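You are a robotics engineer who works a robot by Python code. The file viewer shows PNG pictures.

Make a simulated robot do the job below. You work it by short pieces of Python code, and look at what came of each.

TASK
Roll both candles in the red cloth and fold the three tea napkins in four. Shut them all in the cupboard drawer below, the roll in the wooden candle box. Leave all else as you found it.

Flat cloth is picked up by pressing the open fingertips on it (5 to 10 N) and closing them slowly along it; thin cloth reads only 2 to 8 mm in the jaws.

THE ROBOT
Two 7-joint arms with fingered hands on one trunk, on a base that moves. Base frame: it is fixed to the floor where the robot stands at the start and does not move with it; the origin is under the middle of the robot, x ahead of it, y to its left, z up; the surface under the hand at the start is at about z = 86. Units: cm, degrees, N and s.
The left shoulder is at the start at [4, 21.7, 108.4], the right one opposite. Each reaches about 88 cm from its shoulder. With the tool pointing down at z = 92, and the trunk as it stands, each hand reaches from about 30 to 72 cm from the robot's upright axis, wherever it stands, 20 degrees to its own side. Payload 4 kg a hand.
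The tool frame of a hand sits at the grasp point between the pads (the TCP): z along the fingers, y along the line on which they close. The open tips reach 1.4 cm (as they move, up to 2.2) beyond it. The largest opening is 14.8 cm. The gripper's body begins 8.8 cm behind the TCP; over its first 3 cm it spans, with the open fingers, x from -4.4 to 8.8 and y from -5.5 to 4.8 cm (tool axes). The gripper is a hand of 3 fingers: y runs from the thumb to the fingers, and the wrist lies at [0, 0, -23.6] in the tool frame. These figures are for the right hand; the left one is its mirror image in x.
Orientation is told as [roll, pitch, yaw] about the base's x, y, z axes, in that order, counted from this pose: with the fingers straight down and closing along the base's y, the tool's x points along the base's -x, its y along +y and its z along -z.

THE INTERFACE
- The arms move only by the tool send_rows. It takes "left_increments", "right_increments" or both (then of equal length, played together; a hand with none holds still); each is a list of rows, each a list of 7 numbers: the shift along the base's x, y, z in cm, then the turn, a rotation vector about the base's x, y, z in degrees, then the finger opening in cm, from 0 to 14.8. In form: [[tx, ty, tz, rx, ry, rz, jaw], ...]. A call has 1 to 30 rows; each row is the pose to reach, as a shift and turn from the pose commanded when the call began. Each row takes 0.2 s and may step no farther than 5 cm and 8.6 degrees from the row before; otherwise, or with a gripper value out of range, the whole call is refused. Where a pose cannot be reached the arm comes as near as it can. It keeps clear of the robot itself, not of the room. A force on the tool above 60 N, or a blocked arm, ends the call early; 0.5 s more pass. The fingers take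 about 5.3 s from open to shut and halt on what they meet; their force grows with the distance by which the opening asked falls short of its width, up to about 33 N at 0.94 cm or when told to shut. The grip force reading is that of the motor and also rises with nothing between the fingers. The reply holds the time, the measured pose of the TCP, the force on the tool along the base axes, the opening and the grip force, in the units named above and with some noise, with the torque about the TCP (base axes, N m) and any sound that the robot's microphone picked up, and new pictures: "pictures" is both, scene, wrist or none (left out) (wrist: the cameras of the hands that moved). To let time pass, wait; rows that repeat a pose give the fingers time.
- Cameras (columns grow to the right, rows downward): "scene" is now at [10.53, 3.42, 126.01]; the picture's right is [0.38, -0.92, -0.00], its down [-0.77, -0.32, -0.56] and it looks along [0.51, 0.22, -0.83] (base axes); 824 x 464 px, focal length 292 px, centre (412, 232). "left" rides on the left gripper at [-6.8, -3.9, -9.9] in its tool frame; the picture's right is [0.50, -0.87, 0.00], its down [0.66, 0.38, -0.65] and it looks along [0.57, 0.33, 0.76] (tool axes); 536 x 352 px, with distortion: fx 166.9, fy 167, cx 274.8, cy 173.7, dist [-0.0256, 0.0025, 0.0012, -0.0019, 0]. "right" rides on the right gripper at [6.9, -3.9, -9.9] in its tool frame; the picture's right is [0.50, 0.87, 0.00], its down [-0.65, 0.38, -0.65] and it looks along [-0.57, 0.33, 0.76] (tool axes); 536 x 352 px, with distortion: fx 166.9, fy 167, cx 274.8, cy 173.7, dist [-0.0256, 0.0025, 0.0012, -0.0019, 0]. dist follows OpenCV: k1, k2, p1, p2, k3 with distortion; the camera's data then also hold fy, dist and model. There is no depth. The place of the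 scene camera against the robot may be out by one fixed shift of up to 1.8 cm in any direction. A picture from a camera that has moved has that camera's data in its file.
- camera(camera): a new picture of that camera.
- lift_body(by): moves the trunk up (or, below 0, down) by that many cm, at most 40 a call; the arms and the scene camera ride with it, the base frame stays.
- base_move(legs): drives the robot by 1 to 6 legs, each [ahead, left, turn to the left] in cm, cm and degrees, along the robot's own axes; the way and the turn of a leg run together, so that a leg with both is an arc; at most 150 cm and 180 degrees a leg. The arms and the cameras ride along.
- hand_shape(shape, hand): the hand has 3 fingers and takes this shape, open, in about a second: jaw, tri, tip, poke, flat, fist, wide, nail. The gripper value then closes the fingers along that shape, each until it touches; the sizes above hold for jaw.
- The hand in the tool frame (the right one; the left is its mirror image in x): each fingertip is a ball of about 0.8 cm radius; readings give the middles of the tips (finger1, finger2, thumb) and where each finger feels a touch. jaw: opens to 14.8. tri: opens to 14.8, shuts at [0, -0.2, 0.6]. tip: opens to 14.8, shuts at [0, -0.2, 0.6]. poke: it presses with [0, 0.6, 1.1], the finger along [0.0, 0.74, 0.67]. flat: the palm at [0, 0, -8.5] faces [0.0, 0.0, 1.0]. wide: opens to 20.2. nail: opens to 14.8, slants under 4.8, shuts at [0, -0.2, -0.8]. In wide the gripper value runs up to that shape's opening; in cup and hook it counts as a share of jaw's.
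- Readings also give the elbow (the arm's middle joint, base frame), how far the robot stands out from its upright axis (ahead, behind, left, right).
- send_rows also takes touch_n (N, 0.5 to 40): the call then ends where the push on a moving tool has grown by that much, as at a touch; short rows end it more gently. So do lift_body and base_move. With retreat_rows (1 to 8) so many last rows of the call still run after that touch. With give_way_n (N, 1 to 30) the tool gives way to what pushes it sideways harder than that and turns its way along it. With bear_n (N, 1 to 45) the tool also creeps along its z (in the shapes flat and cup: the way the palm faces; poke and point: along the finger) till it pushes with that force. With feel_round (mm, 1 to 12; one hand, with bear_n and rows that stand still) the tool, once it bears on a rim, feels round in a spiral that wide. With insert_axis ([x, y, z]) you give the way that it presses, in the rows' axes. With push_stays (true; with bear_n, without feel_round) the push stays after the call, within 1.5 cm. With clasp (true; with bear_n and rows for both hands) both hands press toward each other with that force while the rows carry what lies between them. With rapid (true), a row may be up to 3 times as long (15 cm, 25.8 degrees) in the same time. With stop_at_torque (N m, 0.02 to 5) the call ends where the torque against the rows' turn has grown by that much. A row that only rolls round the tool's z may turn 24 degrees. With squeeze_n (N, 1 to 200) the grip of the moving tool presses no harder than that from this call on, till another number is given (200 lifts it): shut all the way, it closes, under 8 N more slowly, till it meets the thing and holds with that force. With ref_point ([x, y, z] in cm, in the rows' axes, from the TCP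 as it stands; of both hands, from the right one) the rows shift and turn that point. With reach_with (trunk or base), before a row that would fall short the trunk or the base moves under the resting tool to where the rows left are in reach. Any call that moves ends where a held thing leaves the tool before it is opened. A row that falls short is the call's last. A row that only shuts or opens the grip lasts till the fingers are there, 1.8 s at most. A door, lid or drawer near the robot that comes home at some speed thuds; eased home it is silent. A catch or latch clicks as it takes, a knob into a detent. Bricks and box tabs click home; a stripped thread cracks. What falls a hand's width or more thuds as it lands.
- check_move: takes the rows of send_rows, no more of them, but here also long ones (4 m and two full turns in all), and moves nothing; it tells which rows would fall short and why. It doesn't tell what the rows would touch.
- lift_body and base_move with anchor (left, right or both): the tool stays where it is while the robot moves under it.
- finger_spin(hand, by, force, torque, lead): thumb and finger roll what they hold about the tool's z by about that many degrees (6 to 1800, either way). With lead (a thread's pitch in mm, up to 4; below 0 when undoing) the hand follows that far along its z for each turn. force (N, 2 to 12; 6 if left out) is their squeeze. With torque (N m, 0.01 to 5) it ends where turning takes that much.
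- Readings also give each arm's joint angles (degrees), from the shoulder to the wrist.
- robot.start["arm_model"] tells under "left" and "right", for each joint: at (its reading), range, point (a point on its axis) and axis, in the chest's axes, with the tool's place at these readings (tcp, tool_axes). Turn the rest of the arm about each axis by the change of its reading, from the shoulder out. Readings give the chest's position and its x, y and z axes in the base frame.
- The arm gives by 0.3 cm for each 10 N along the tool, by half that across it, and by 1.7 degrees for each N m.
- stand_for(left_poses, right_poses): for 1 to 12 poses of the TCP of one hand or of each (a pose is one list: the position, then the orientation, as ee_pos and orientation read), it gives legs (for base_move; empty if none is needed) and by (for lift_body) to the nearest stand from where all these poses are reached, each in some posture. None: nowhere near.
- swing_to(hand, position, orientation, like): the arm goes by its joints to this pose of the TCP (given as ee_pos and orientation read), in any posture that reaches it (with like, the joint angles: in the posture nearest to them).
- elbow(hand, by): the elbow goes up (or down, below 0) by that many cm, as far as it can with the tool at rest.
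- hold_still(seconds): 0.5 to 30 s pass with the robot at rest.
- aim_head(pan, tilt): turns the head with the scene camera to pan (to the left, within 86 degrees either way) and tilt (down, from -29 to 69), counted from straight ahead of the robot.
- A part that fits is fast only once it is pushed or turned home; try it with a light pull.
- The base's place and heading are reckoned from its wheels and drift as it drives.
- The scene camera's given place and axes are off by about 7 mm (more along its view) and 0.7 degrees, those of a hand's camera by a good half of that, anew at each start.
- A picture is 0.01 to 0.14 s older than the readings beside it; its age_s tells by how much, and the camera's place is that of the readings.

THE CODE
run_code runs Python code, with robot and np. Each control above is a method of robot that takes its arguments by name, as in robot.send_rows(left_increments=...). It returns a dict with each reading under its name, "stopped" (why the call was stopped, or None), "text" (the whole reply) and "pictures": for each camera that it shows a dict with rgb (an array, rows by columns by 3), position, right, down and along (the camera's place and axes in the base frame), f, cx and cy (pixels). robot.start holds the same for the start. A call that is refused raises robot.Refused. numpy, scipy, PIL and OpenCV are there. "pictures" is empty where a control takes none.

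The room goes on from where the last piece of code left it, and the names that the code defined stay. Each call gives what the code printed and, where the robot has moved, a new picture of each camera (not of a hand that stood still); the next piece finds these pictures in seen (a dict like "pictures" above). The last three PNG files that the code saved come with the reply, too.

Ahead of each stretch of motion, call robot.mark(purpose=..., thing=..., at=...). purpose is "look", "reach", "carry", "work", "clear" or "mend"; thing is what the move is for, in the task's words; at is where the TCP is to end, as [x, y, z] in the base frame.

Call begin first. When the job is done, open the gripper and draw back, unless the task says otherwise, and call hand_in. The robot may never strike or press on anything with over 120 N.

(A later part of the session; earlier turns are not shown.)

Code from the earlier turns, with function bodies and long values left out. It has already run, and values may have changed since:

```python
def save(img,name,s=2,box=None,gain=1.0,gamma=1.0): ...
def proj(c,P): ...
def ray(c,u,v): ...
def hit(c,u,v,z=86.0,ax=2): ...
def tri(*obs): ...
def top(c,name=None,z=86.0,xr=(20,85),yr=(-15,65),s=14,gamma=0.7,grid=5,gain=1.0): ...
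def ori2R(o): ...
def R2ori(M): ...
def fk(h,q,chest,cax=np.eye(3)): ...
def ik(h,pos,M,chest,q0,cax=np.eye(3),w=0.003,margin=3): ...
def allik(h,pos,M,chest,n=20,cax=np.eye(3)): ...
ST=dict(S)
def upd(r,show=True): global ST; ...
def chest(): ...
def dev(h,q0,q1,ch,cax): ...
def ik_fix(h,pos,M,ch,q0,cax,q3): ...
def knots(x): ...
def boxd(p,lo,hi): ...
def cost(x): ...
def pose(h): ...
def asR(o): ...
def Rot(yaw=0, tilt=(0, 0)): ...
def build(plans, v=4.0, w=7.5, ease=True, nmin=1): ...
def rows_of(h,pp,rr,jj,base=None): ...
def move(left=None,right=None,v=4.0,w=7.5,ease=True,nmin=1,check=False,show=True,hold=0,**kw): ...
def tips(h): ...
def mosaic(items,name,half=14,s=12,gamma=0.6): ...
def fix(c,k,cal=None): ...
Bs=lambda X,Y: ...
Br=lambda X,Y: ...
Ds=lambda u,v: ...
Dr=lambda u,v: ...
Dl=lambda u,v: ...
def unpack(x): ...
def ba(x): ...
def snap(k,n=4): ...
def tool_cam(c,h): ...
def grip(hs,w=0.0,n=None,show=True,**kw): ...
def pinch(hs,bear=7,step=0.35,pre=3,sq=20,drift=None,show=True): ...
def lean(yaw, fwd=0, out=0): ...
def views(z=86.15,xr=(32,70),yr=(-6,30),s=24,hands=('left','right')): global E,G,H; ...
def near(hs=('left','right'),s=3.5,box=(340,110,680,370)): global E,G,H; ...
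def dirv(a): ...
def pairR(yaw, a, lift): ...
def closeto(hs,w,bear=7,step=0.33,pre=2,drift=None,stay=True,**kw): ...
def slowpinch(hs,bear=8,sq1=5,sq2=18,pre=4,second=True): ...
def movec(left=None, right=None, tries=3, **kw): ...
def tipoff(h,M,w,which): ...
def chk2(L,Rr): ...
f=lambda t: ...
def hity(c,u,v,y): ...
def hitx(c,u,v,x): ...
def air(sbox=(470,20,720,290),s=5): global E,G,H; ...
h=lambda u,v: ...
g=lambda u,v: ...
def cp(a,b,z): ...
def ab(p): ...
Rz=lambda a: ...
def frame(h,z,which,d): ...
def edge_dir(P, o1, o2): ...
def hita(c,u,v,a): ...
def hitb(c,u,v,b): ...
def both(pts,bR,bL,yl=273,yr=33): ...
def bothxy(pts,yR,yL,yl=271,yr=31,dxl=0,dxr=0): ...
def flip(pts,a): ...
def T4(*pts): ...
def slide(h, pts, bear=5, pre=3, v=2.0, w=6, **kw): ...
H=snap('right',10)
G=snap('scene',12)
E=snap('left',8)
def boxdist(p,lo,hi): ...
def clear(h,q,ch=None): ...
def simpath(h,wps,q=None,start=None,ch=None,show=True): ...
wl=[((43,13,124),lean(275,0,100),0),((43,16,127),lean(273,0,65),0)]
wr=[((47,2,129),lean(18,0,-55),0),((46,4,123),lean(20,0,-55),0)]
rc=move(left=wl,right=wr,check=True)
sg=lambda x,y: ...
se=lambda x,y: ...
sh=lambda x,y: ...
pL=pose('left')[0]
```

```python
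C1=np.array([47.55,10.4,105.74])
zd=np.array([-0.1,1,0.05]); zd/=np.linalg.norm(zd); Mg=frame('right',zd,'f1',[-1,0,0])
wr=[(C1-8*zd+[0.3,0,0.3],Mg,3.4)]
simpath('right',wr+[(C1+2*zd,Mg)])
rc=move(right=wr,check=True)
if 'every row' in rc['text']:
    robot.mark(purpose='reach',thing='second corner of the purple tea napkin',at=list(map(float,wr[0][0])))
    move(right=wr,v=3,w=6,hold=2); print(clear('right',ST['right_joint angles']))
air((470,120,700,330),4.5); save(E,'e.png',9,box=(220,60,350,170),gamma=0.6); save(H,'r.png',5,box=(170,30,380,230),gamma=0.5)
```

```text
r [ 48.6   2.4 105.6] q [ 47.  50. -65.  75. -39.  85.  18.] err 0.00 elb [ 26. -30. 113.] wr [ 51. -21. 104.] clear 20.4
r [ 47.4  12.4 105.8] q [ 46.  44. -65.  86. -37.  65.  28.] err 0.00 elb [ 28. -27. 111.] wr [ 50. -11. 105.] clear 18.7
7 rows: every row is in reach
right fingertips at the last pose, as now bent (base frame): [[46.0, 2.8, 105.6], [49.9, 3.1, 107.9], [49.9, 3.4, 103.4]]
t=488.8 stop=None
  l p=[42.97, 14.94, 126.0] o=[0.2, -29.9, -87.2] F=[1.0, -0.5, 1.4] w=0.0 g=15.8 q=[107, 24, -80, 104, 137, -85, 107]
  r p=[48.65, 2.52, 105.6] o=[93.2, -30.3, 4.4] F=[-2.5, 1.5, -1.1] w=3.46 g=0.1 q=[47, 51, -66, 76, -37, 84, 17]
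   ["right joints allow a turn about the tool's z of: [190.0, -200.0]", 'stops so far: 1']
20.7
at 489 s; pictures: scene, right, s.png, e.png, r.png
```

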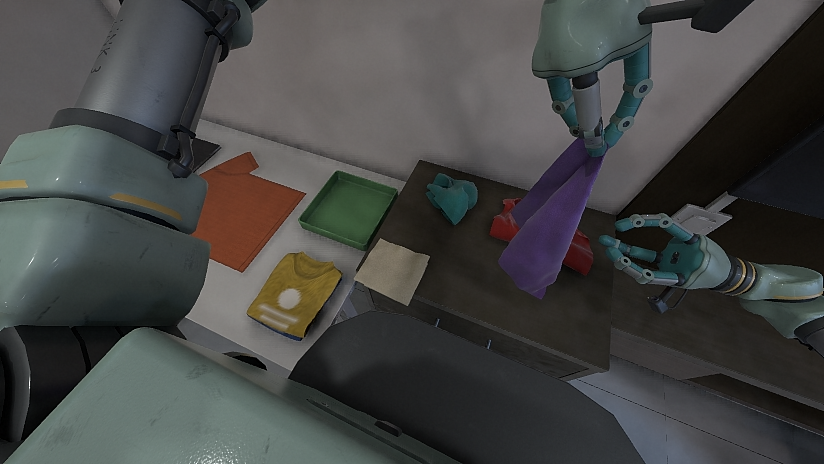

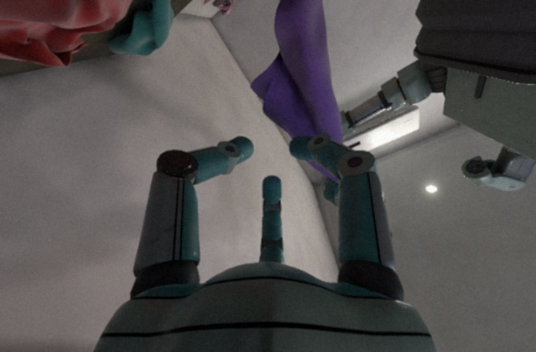

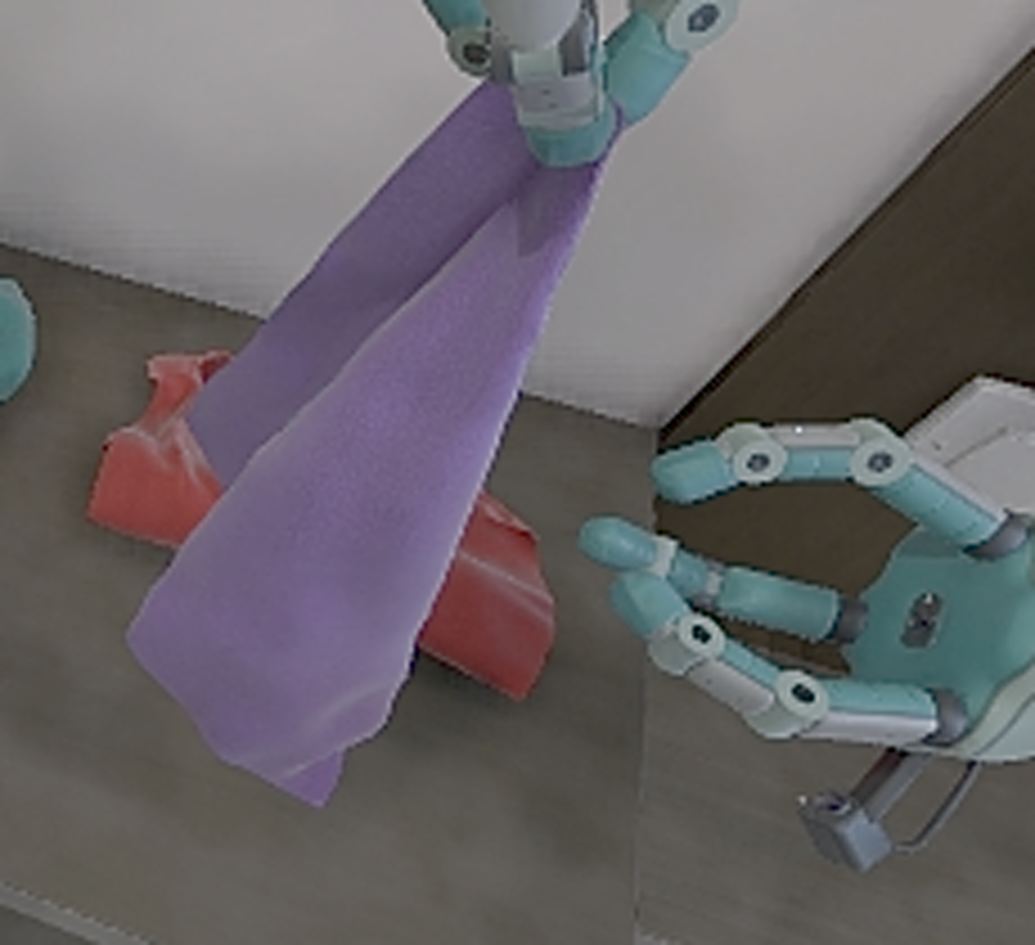

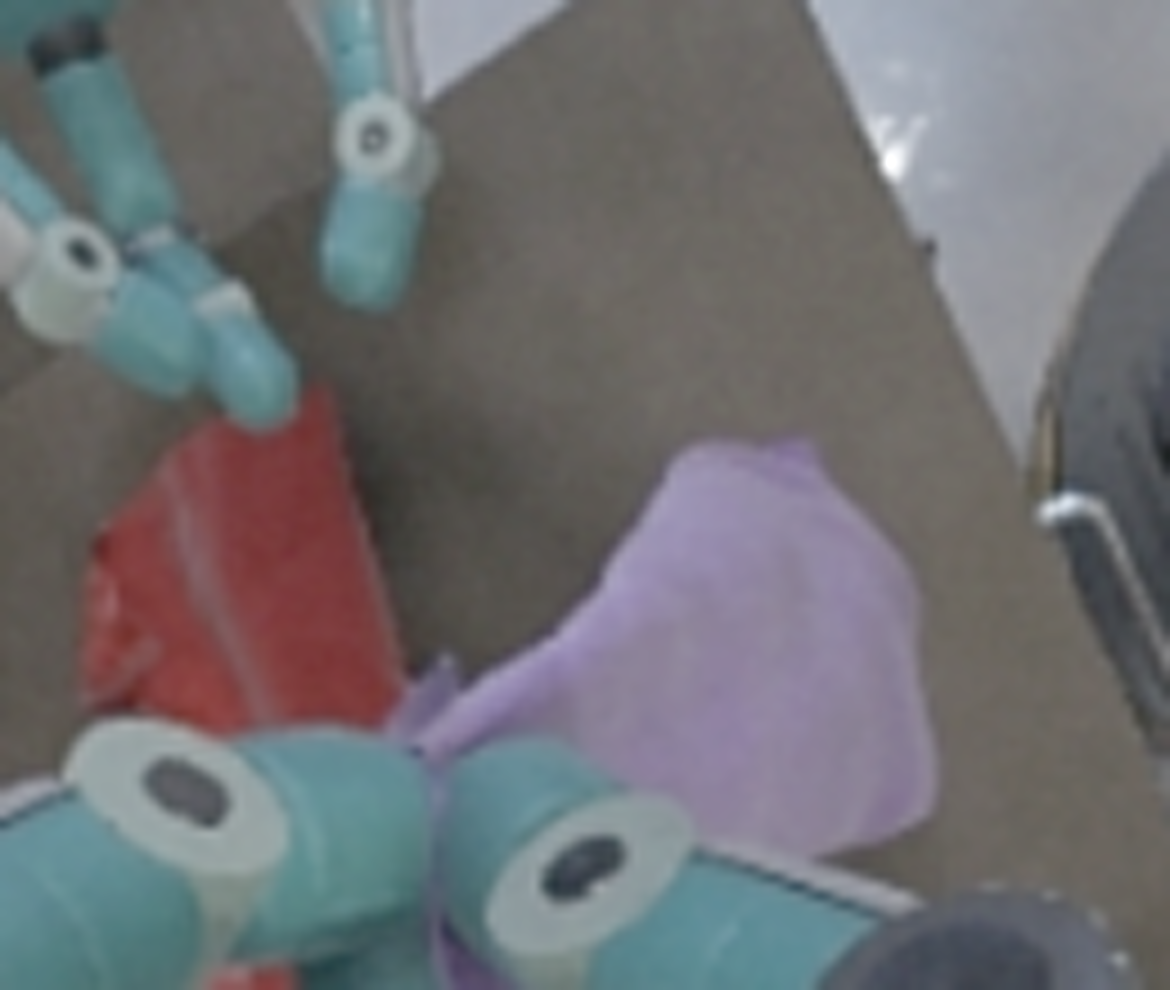

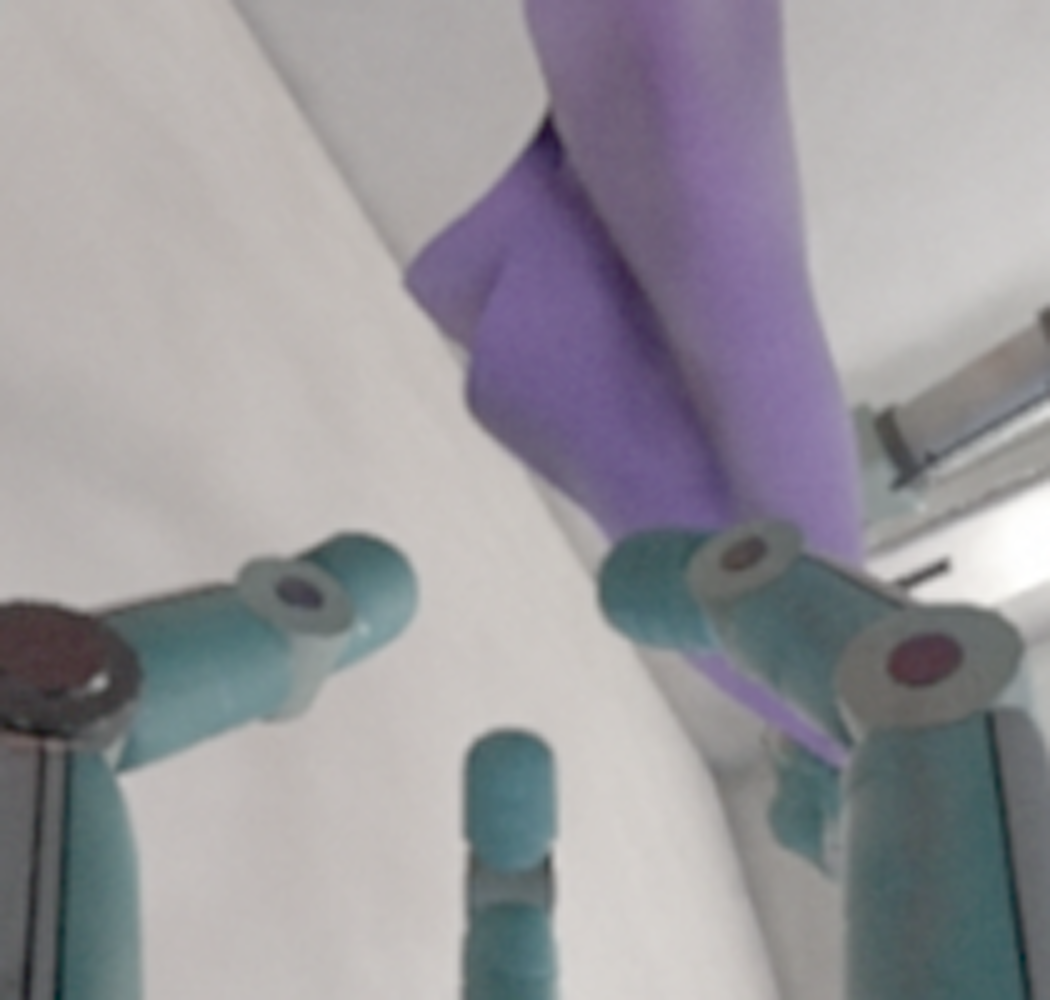

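```python
sg=lambda x,y:(G,470+x/4.5-0.4,120+y/4.5-0.4); se=lambda x,y:(E,220+x/9-0.45,60+y/9-0.45); sh=lambda x,y:(H,170+x/5-0.4,30+y/5-0.4)
for P in (C1,np.array([49.36,19.74,102.78]),np.array([41.49,7.81,97.31])): print(P,(proj(H,P)-[170,30])*5)
for nm,o in dict(a=(sg(186,420),sh(405,280)),b=(se(448,655),sh(405,280)),c=(se(448,655),sh(468,395)),d=(se(448,655),sh(505,255)),e=(se(448,655),sh(550,120))).items():
    p,res=tri(*o); print(nm,p,res,np.linalg.norm(p-pL).round(1))
print([ (t,(proj(H,E['position']+t*ray(*se(448,655)))-[170,30]).round(1)*5, (E['position']+t*ray(*se(448,655))).round(1)) for t in (24,28,32,36,40,44)])
H=snap('right',12); save(H,'r.png',9,box=(235,30,355,150),gamma=0.4,gain=1.1)
```

```text
[ 47.55  10.4  105.74] [518.3620288 464.222005 ]
[ 49.36  19.74 102.78] [381.57854756 292.84325926]
[41.49  7.81 97.31] [ 613.32584465 -201.43132123]
a [ 48.66  19.83 102.86] [0.1 0.1] 24.3
b [ 48.19  10.17 101.32] [0.71 0.71] 25.7
c [ 47.95  10.38 103.81] [0.27 0.27] 23.2
d [ 47.08  10.28 102.21] [1.54 1.54] 24.6
e [ 46.32   9.91 100.91] [2.62 2.62] 25.8
[(24, array([736. , 654.5]), array([ 45.1,  11.6, 115. ])), (28, array([657. , 587.5]), array([ 46.2,  11.1, 111.1])), (32, array([559.5, 505. ]), array([ 47.3,  10.7, 107.3])), (36, array([436., 401.]), array([ 48.3,  10.3, 103.5])), (40, array([276.5, 267.5]), array([49.4,  9.8, 99.7])), (44, array([63.5, 91. ]), array([50.5,  9.4, 95.8]))]
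at 489 s; pictures: r.png
```

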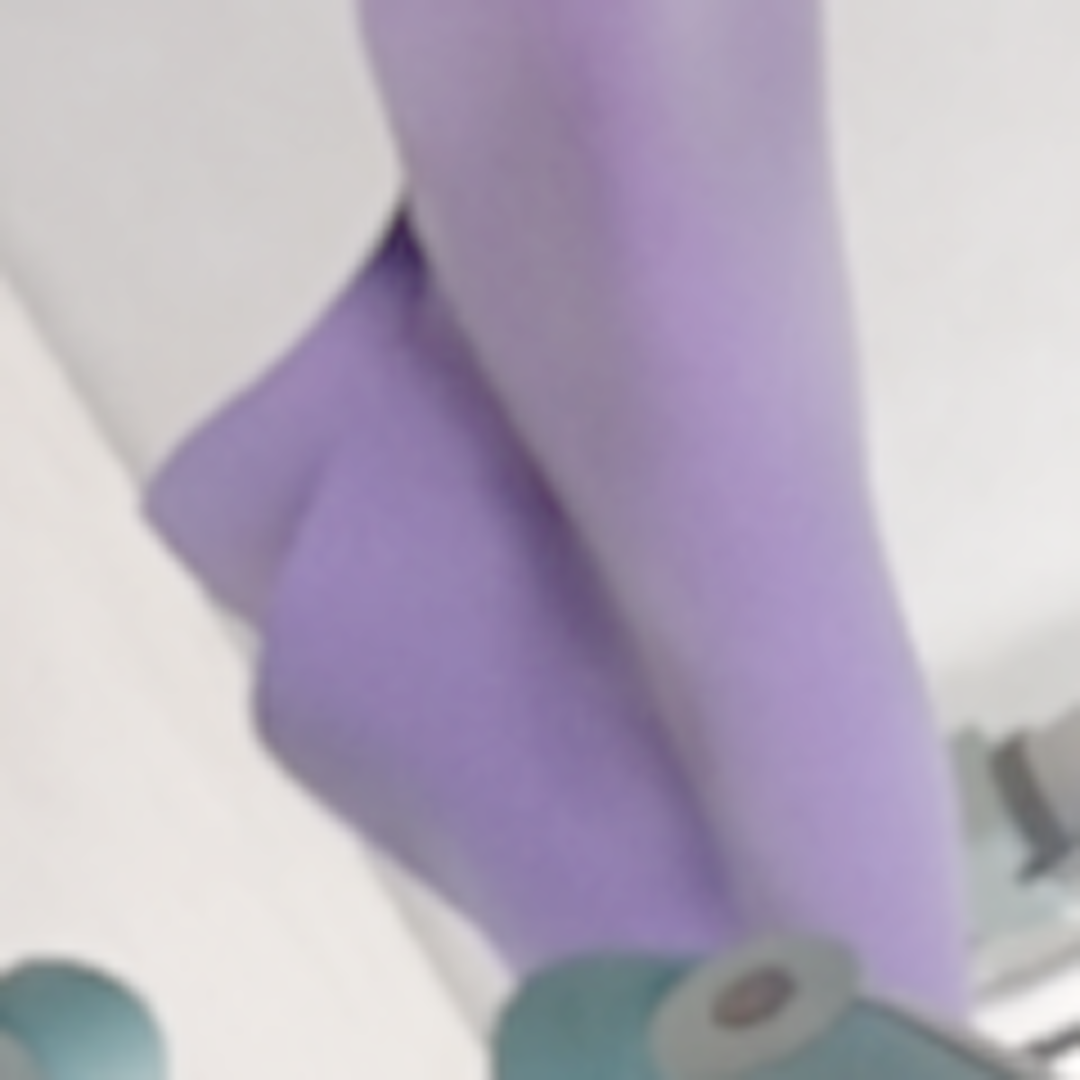

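```python
wl=[((43,16,126),lean(213,0,30),0),((43,17.5,126),lean(153,0,30),0),((43,18,126),lean(93,0,30),0)]
wr=[((48.5,0,106),None,3.4),((48.3,-1,106),None,3.4),((48,-1,106),lean(33,0,-85),3.4)]
simpath('left',wl+[(cp(4,18.5,111),lean(93,0,45)),(cp(18,18.5,98),lean(93,-8,45)),(cp(4.5,18.5,89),lean(93,15,40))],show=True)
rc=move(left=wl,right=wr,check=True)
if 'every row' in rc['text']:
    robot.mark(purpose='carry',thing='purple tea napkin, turn its free corner to the right hand',at=[43,18,126])
    movec(left=wl,right=wr,v=3,w=7.5,hold=4)
air((440,110,700,330),4); save(H,'r.png',4,box=(140,0,400,230),gamma=0.5)
```

```text
l [ 43.  16. 126.] q [  97.   23.  -67.  104.  137. -100.   56.] err 0.00 elb [ 36.  52. 135.] wr [ 42.  28. 146.] clear 47.4
l [ 43.   17.5 126. ] q [  88.   21.  -53.  105.  140. -117.    6.] err 0.00 elb [ 36.  51. 130.] wr [ 42.  29. 146.] clear 43.8
l [ 43.  18. 126.] q [  81.   15.  -41.  105.  146. -136.  -41.] err 0.00 elb [ 37.  48. 126.] wr [ 42.  30. 146.] clear 39.9
l [ 37.6  11.4 111. ] q [  43.    5.  -31.  125.  118. -135.  -49.] err 0.00 elb [ 29.  41. 104.] wr [ 37.  28. 128.] clear 18.7
l [51.5 12.2 98. ] q [  40.   -8.  -12.   79.   98. -133.  -94.] err 0.00 elb [ 28.  34. 104.] wr [ 53.  29. 115.] clear 17.0
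l [38.1 11.4 89. ] q [   5.   -9.  -20.  116.   66. -117. -119.] err 0.00 elb [ 8. 32. 94.] wr [ 33.  26. 106.] clear 14.7
26 rows: every row is in reach
left fingertips at the last pose, as now bent (base frame): [[42.6, 18.4, 125.0], [42.4, 17.6, 125.5], [43.7, 17.8, 125.3]]
right fingertips at the last pose, as now bent (base frame): [[45.5, -0.5, 105.9], [49.3, -0.1, 108.1], [49.2, -0.5, 103.8]]
t=495.4 stop=None
  l p=[43.01, 18.04, 126.04] o=[-0.2, 29.8, 93.2] F=[0.9, -1.5, 1.7] w=0.0 g=16.0 q=[81, 15, -42, 106, 145, -133, -41]
  r p=[48.06, -1.02, 106.06] o=[84.2, -29.5, 5.9] F=[-2.3, 1.8, -1.6] w=3.46 g=0.0 q=[49, 58, -67, 82, -40, 78, 23]
   ["left joints allow a turn about the tool's z of: [150.0, -280.0]", "right joints allow a turn about the tool's z of: [190.0, -210.0]", 'stops so far: 1']
at 500 s; pictures: scene, right, left, s.png, e.png, r.png
```

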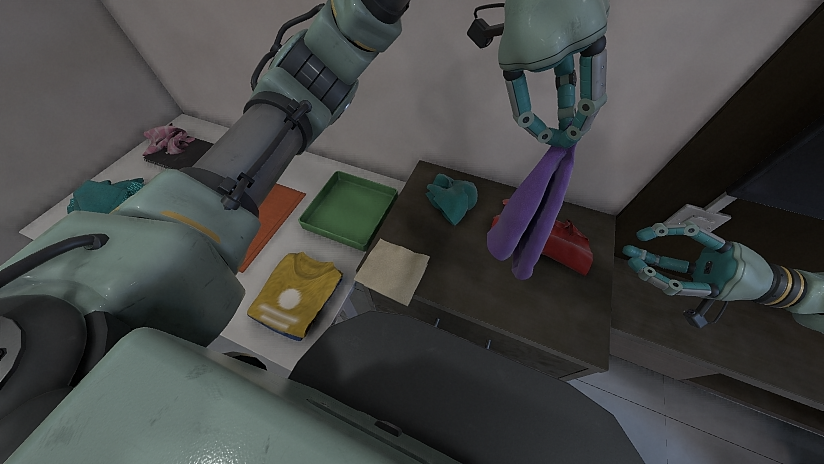

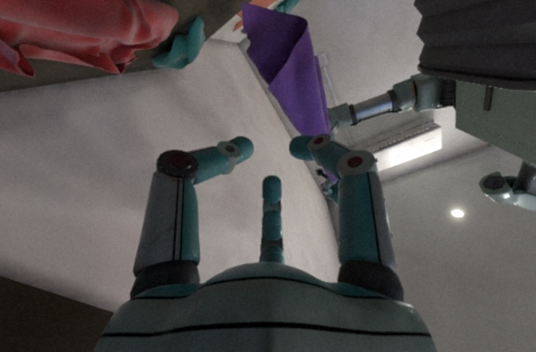

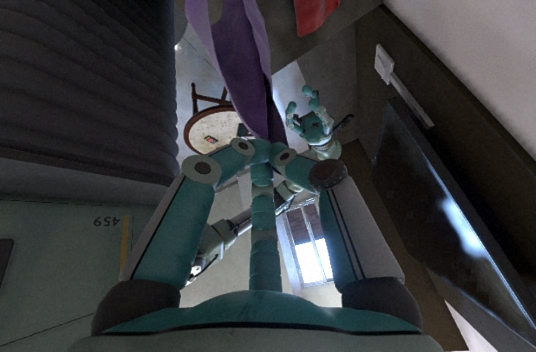

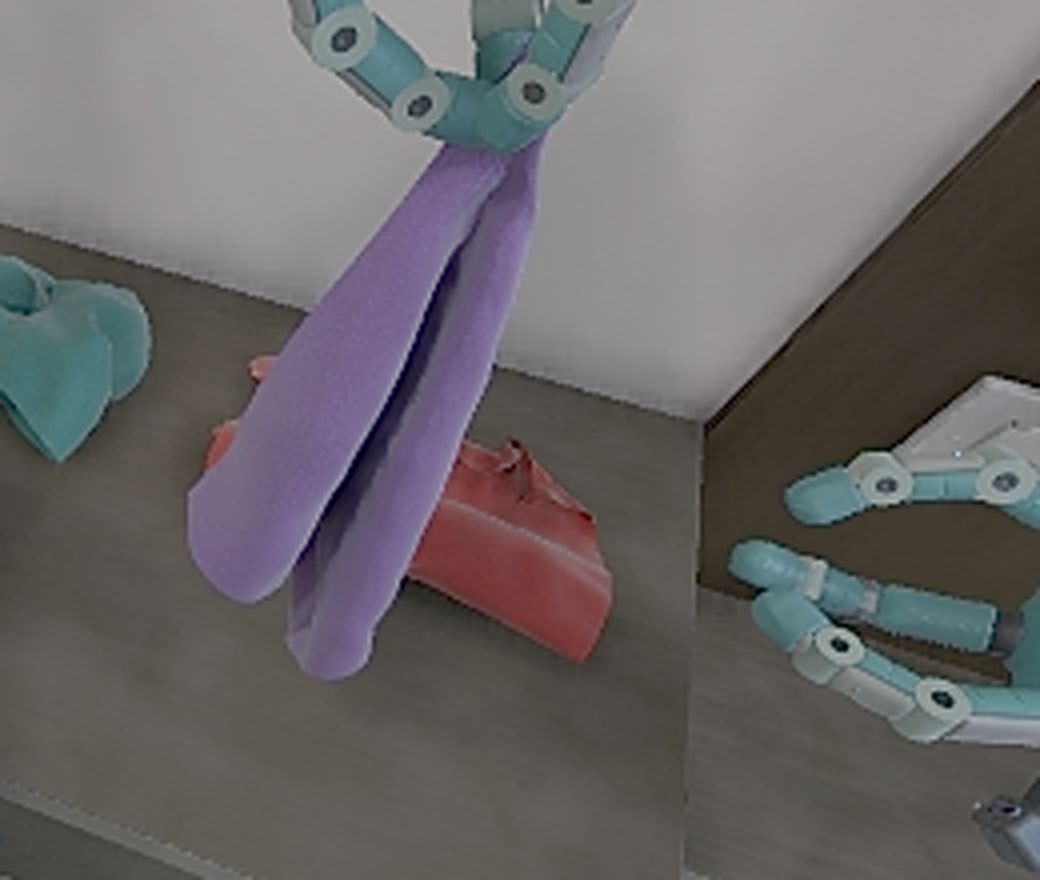

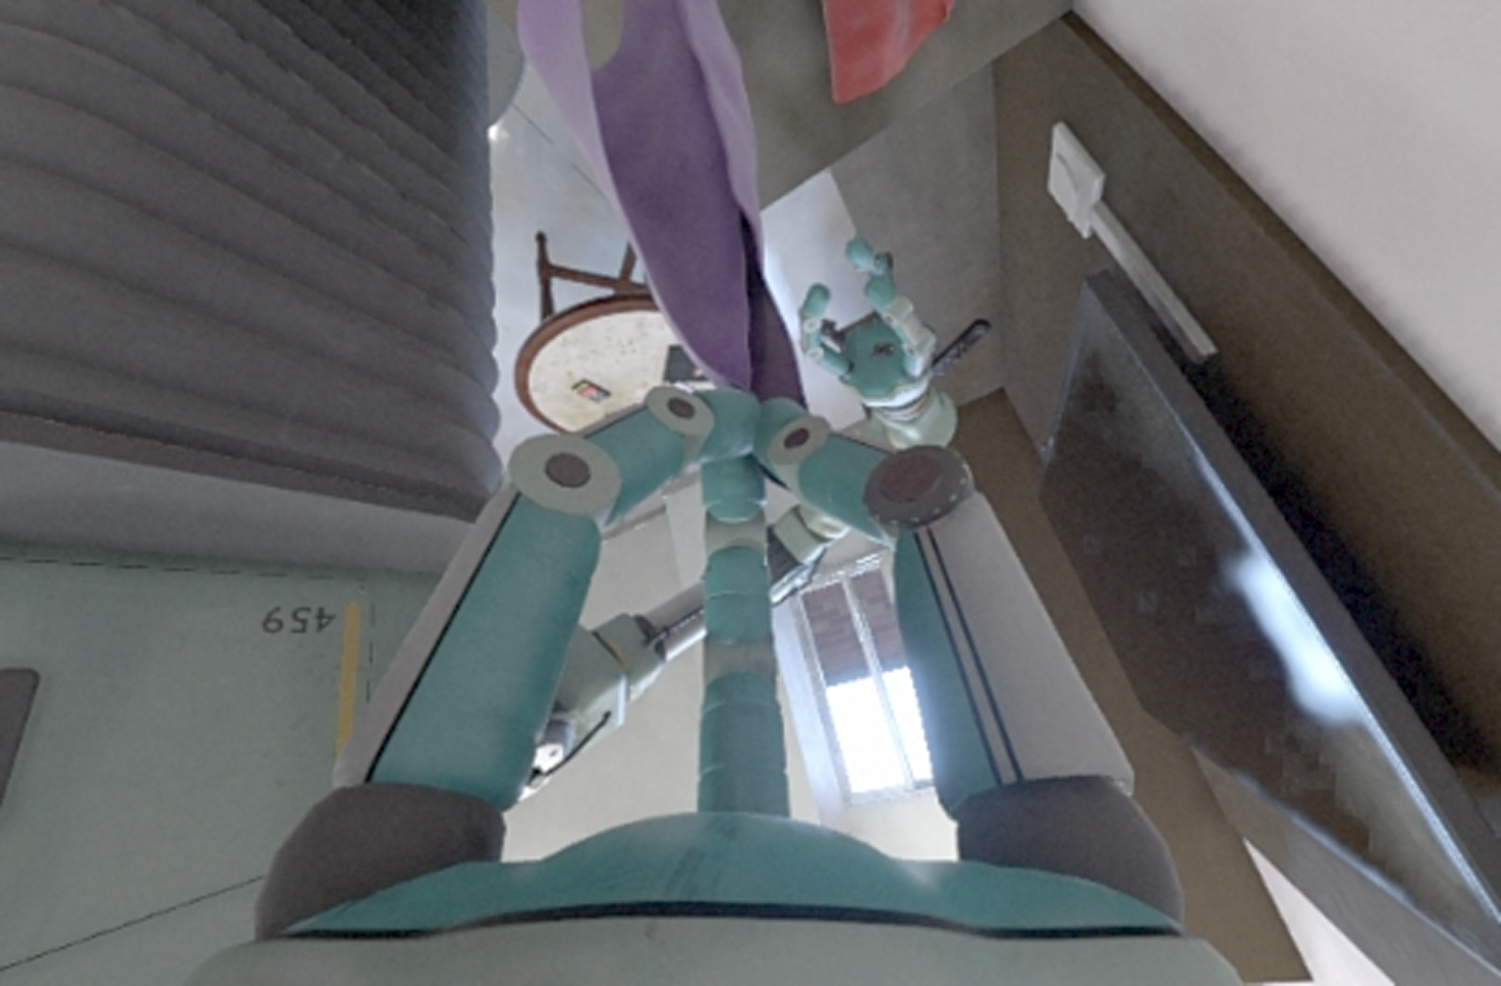

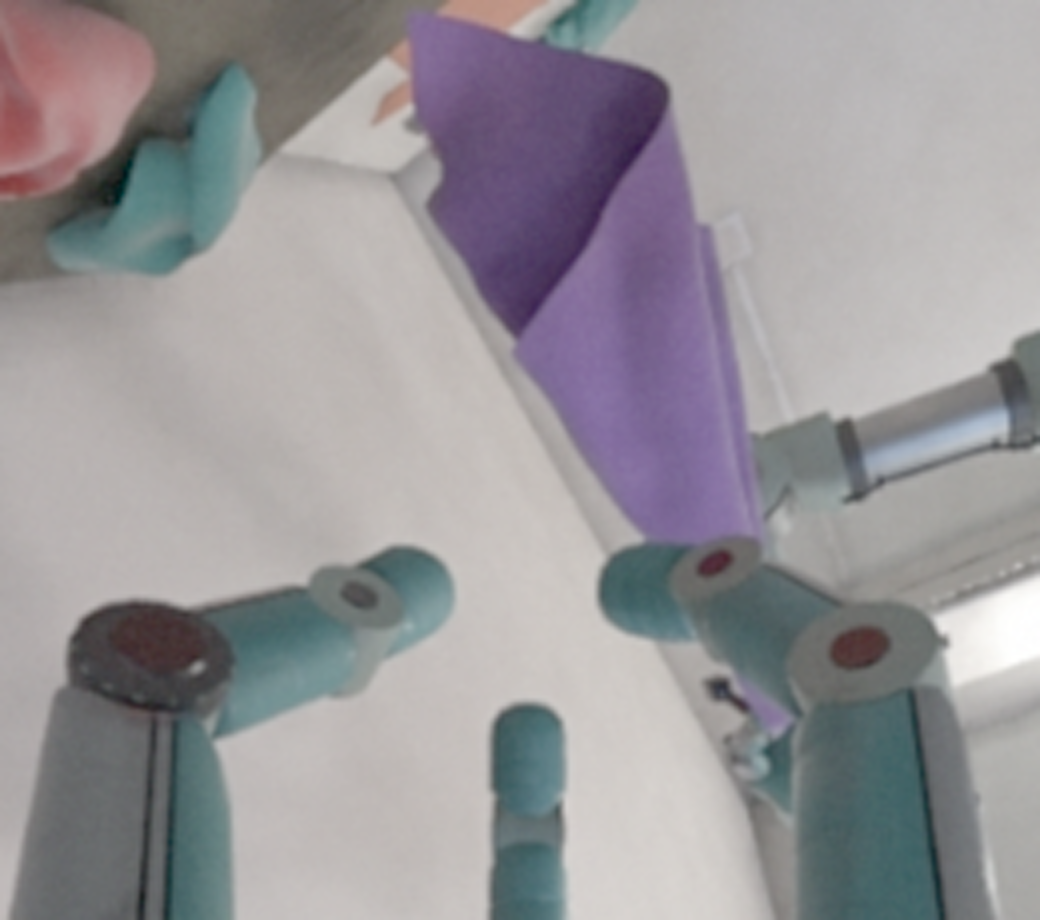

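```python
pL=pose('left')[0]
d=ray(H,267.9,87.1)
for t in (22,24,26,28,30,32):
    P=H['position']+t*d; print(t,P.round(1),np.linalg.norm(P-pL).round(1),proj(E,P).round(1),proj(G,P).round(1))
E=snap('left',6); save(E,'e.png',8,box=(180,0,310,150),gamma=0.5)
H=snap('right',8); save(H,'r.png',7,box=(220,0,350,150),gamma=0.5)
```

```text
22 [ 46.2   9.5 101.8] 25.9 [272.6  53.2] [561.2 247.4]
24 [ 46.4  11.5 102. ] 25.1 [269.   42.5] [550.6 242. ]
26 [ 46.6  13.5 102.2] 24.5 [264.8  30.4] [540.1 236.6]
28 [ 46.7  15.5 102.4] 24.1 [259.9  16.3] [529.8 231.3]
30 [ 46.9  17.4 102.5] 23.8 [2.542e+02 1.000e-01] [519.7 226.1]
32 [ 47.1  19.4 102.7] 23.7 [247.5 -19.1] [509.8 221. ]
at 500 s; pictures: e.png, r.png
```

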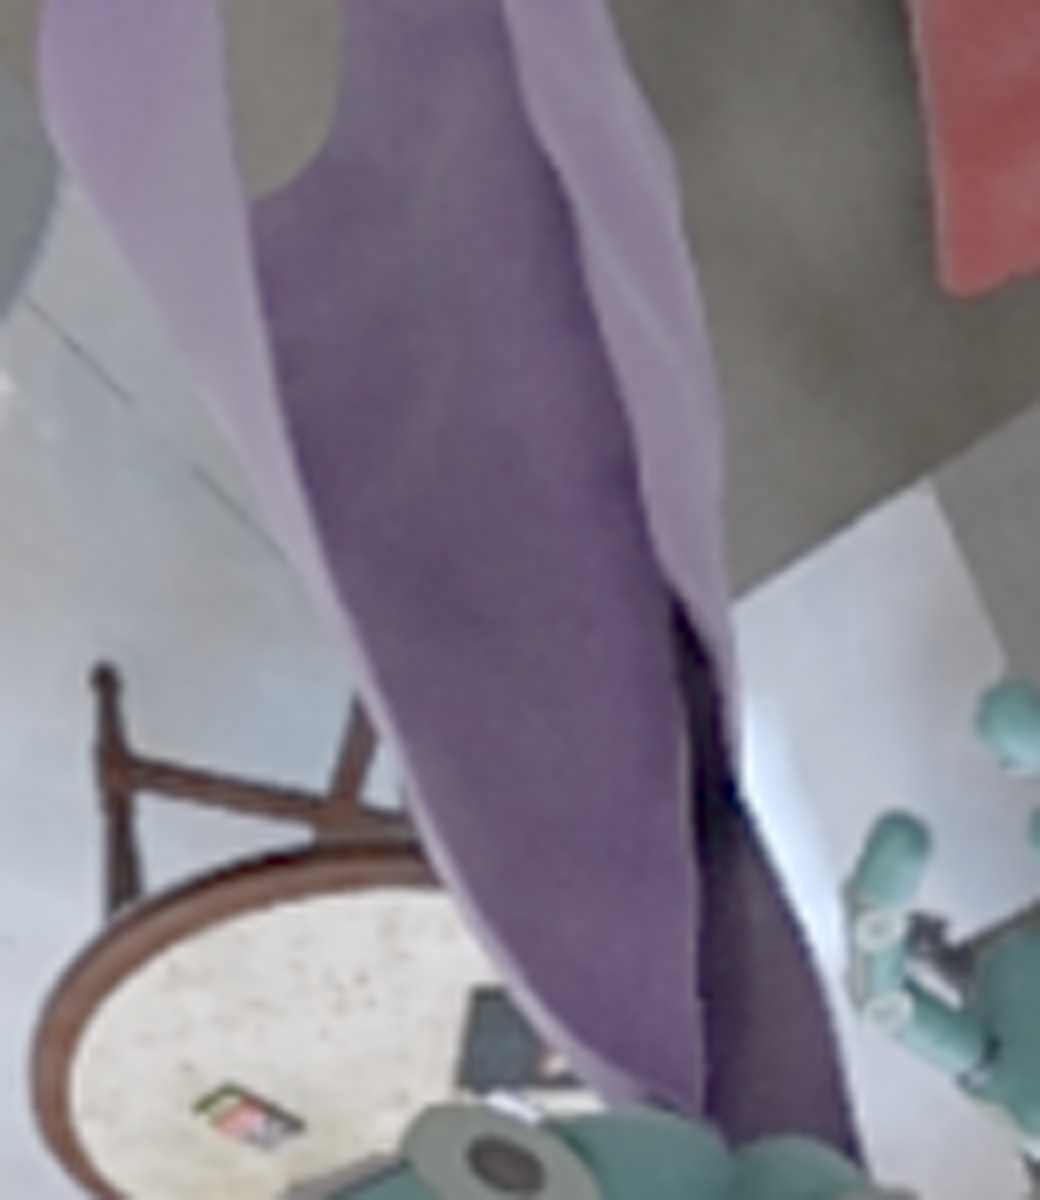

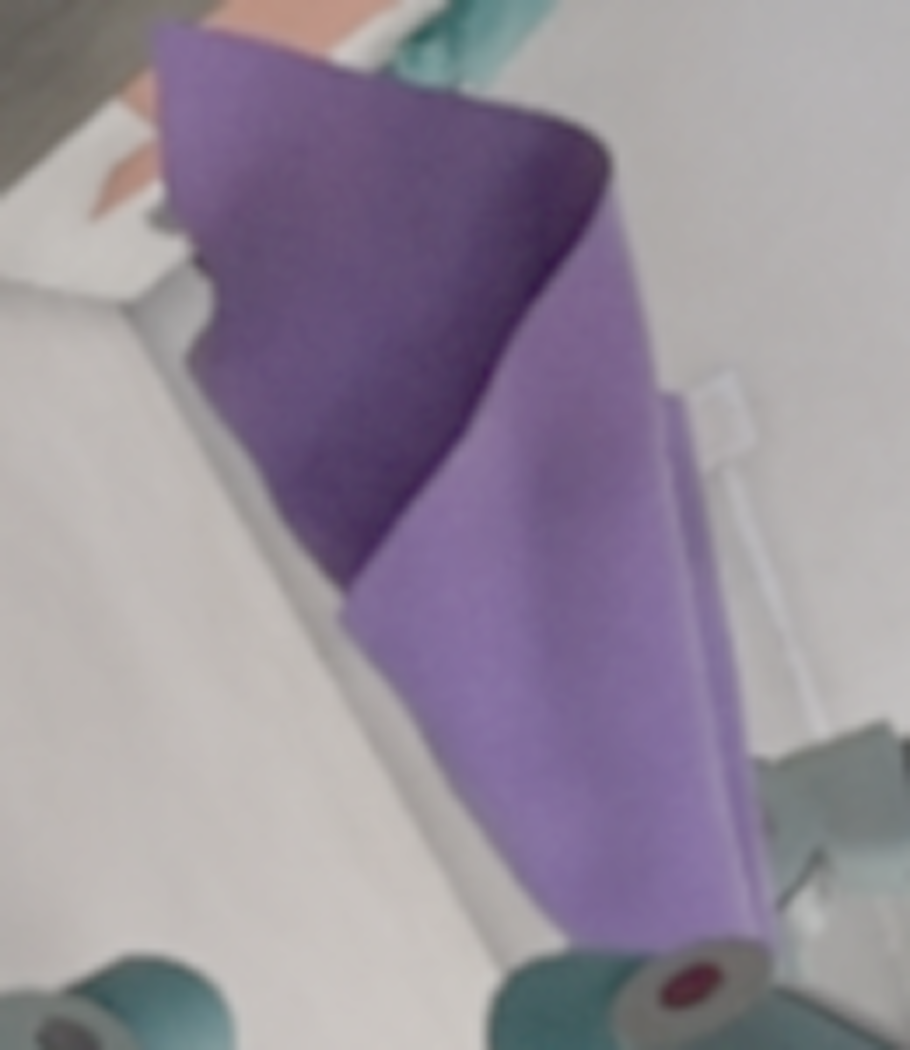

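```python
ML=Rz(-70)@pose('left')[1]; pL2=np.array([45,14,130.])
Cp=pL2+Rz(-70)@(np.array([46.5,13,102.2])-pL); print(Cp)
zd=dirv(108)*np.cos(np.radians(15))+[0,0,np.sin(np.radians(15))]; Mg=frame('right',zd,'f1',dirv(198))
wl=[(pL2,ML,0)]; wr=[(Cp-9*zd+[0,0,1],Mg,3.4)]
simpath('left',wl); simpath('right',wr+[(Cp+2*zd,Mg)])
rc=move(left=wl,right=wr,check=True)
if 'every row' in rc['text']:
    robot.mark(purpose='reach',thing='second corner of the purple tea napkin',at=list(map(float,wr[0][0])))
    movec(left=wl,right=wr,v=2,w=6,hold=4); print(clear('right',ST['right_joint angles']))
air((470,110,730,330),4); save(H,'r.png',5,box=(170,20,380,220),gamma=0.5)
```

```text
[ 41.45759949   8.99669123 106.16      ]
l [ 45.  14. 130.] q [  98.    6.  -66.   74.  161. -130. -123.] err 7.58 elb [ 38.  42. 136.] wr [ 51.  20. 148.] clear 40.7
r [ 44.1   0.7 104.8] q [ 45.  45. -68.  64. -45. 114.  -1.] err 0.00 elb [ 27. -28. 111.] wr [ 51. -21.  99.] clear 16.5
r [ 40.9  10.8 106.7] q [ 42.  43. -67.  84. -35.  85.  13.] err 0.00 elb [ 27. -27. 109.] wr [ 48. -11. 101.] clear 14.9
11 rows: left hand would fall short: row 7, 8, 9, 10, 11 (row 7: joint 5 at its end (1 is at the shoulder); short by 0.6 cm and 7.0 degrees; another posture of the arm reaches the last pose; with reach_with the robot looks for a place from which the rows are in reach)
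left fingertips at the last pose, as now bent (base frame): [[45.4, 14.3, 129.1], [44.5, 14.6, 129.5], [44.9, 13.4, 129.3]]
right fingertips at the last pose, as now bent (base frame): [[41.5, 0.5, 104.9], [45.3, 1.2, 107.0], [44.9, 2.2, 102.9]]
at 500 s; pictures: scene, s.png, e.png, r.png
```

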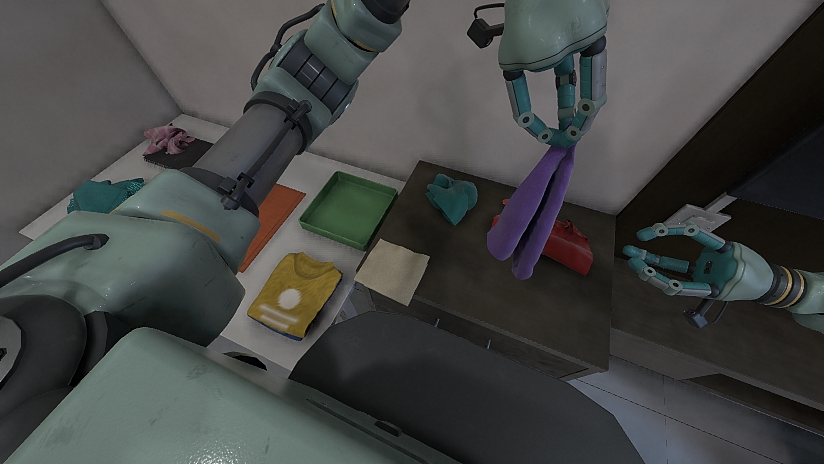

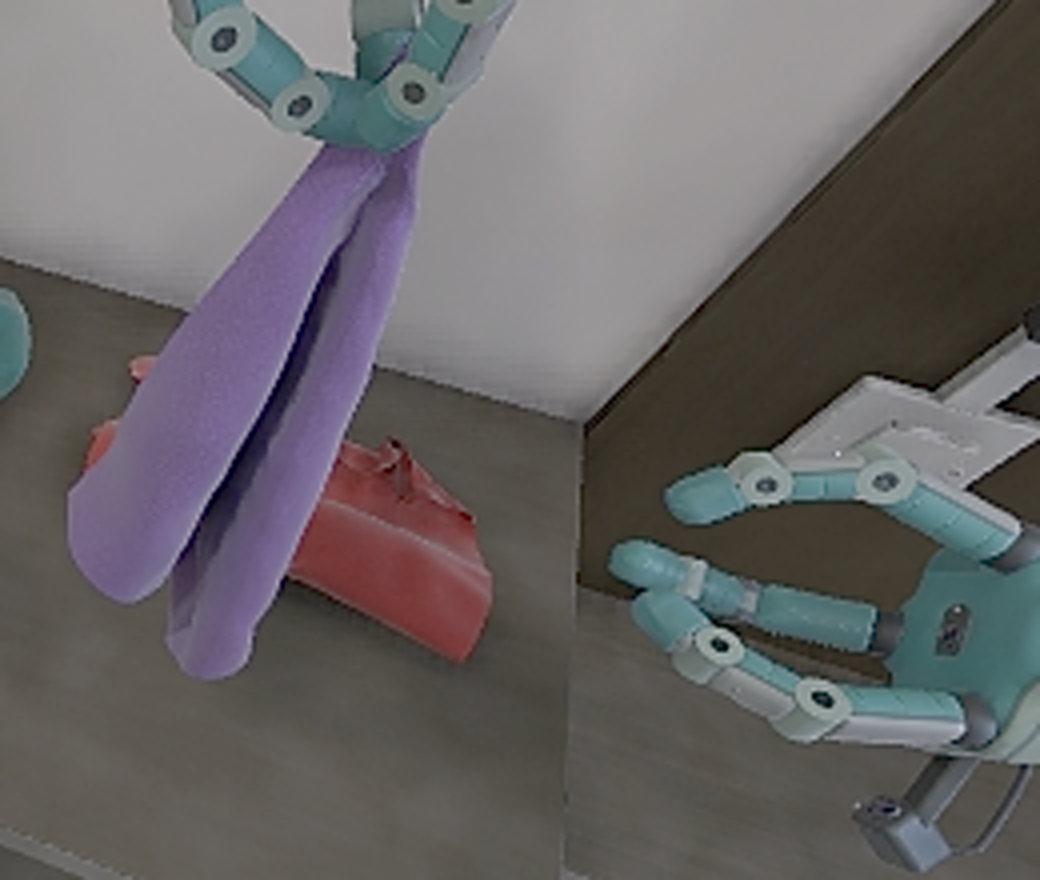

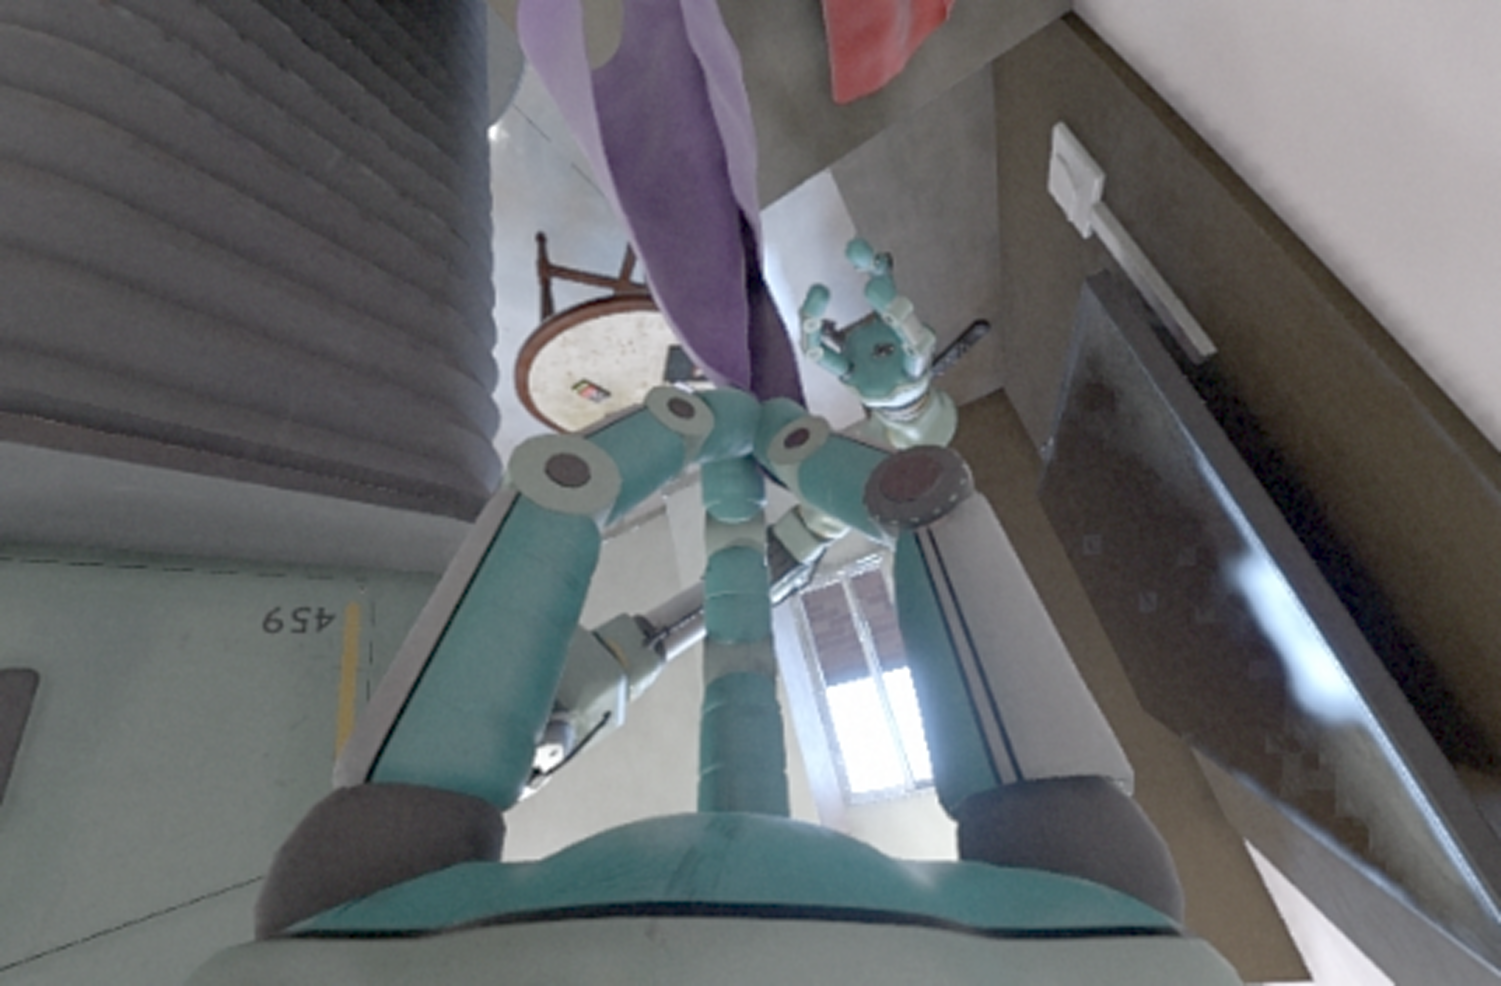

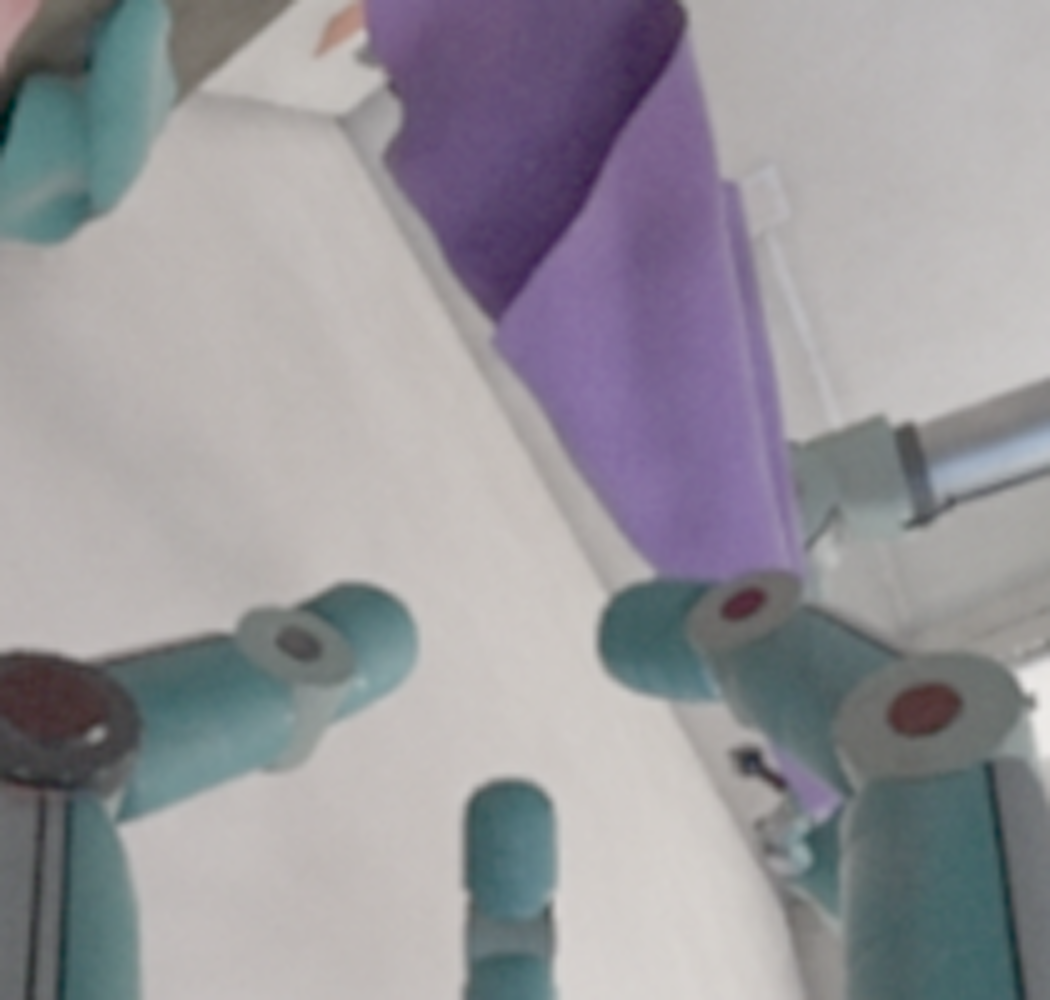

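```python
for rot,o,P in [(-70,30,(42,12,124)),(-70,20,(44,14,127)),(-70,15,(45,14,128)),(-70,20,(42,10,127)),(-60,22,(44,12,127))]:
    ML=Rz(rot)@lean(93,0,o); print(rot,o,P); simpath('left',[(P,ML,0)]); move(left=[(P,ML,0)],check=True)
```

```text
-70 30 (42, 12, 124)
l [ 42.  12. 124.] q [  94.    5.  -70.   78.  161. -127. -123.] err 4.13 elb [ 39.  41. 133.] wr [ 50.  17. 143.] clear 40.0
11 rows: left hand would fall short: row 8, 9, 10, 11 (row 8: joint 5 at its end (1 is at the shoulder); short by 0.3 cm and 3.0 degrees; another posture of the arm reaches the last pose; with reach_with the robot looks for a place from which the rows are in reach)
left fingertips at the last pose, as now bent (base frame): [[42.3, 12.3, 123.1], [41.5, 12.6, 123.5], [41.9, 11.4, 123.3]]
-70 20 (44, 14, 127)
l [ 44.  14. 127.] q [ 103.    6.  -75.   77.  161. -127. -126.] err 3.62 elb [ 38.  42. 138.] wr [ 49.  18. 148.] clear 40.8
11 rows: left hand would fall short: row 8, 9, 10, 11 (row 8: joint 5 at its end (1 is at the shoulder); short by 0.2 cm and 3.0 degrees; another posture of the arm reaches the last pose; with reach_with the robot looks for a place from which the rows are in reach)
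left fingertips at the last pose, as now bent (base frame): [[44.5, 14.4, 126.1], [43.6, 14.6, 126.4], [44.0, 13.4, 126.2]]
-70 15 (45, 14, 128)
l [ 45.  14. 128.] q [ 106.    5.  -77.   75.  161. -129. -127.] err 2.85 elb [ 37.  41. 140.] wr [ 49.  17. 150.] clear 41.1
12 rows: left hand would fall short: row 10, 11, 12 (row 10: joint 5 at its end (1 is at the shoulder); short by 0.6 cm and 8.0 degrees; another posture of the arm reaches the last pose; with reach_with the robot looks for a place from which the rows are in reach)
left fingertips at the last pose, as now bent (base frame): [[45.6, 14.4, 127.2], [44.6, 14.7, 127.4], [45.1, 13.4, 127.2]]
-70 20 (42, 10, 127)
l [ 42.  10. 127.] q [ 102.    1.  -72.   76.  161. -128. -121.] err 2.95 elb [ 38.  38. 138.] wr [ 48.  14. 148.] clear 40.8
11 rows: left hand would fall short: row 9, 10, 11 (row 9: joint 5 at its end (1 is at the shoulder); short by 0.7 cm and 7.0 degrees; another posture of the arm reaches the last pose; with reach_with the robot looks for a place from which the rows are in reach)
left fingertips at the last pose, as now bent (base frame): [[42.5, 10.4, 126.1], [41.6, 10.6, 126.4], [42.0, 9.4, 126.2]]
-60 22 (44, 12, 127)
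l [ 44.  12. 127.] q [ 100.    4.  -70.   74.  161. -130. -114.] err 2.38 elb [ 38.  40. 137.] wr [ 50.  17. 148.] clear 40.8
10 rows: left hand would fall short: row 9, 10 (row 9: joint 5 at its end (1 is at the shoulder); short by 0.6 cm and 6.0 degrees; another posture of the arm reaches the last pose; with reach_with the robot looks for a place from which the rows are in reach)
left fingertips at the last pose, as now bent (base frame): [[44.4, 12.4, 126.1], [43.5, 12.5, 126.4], [44.1, 11.4, 126.2]]
at 500 s; pictures: scene
```

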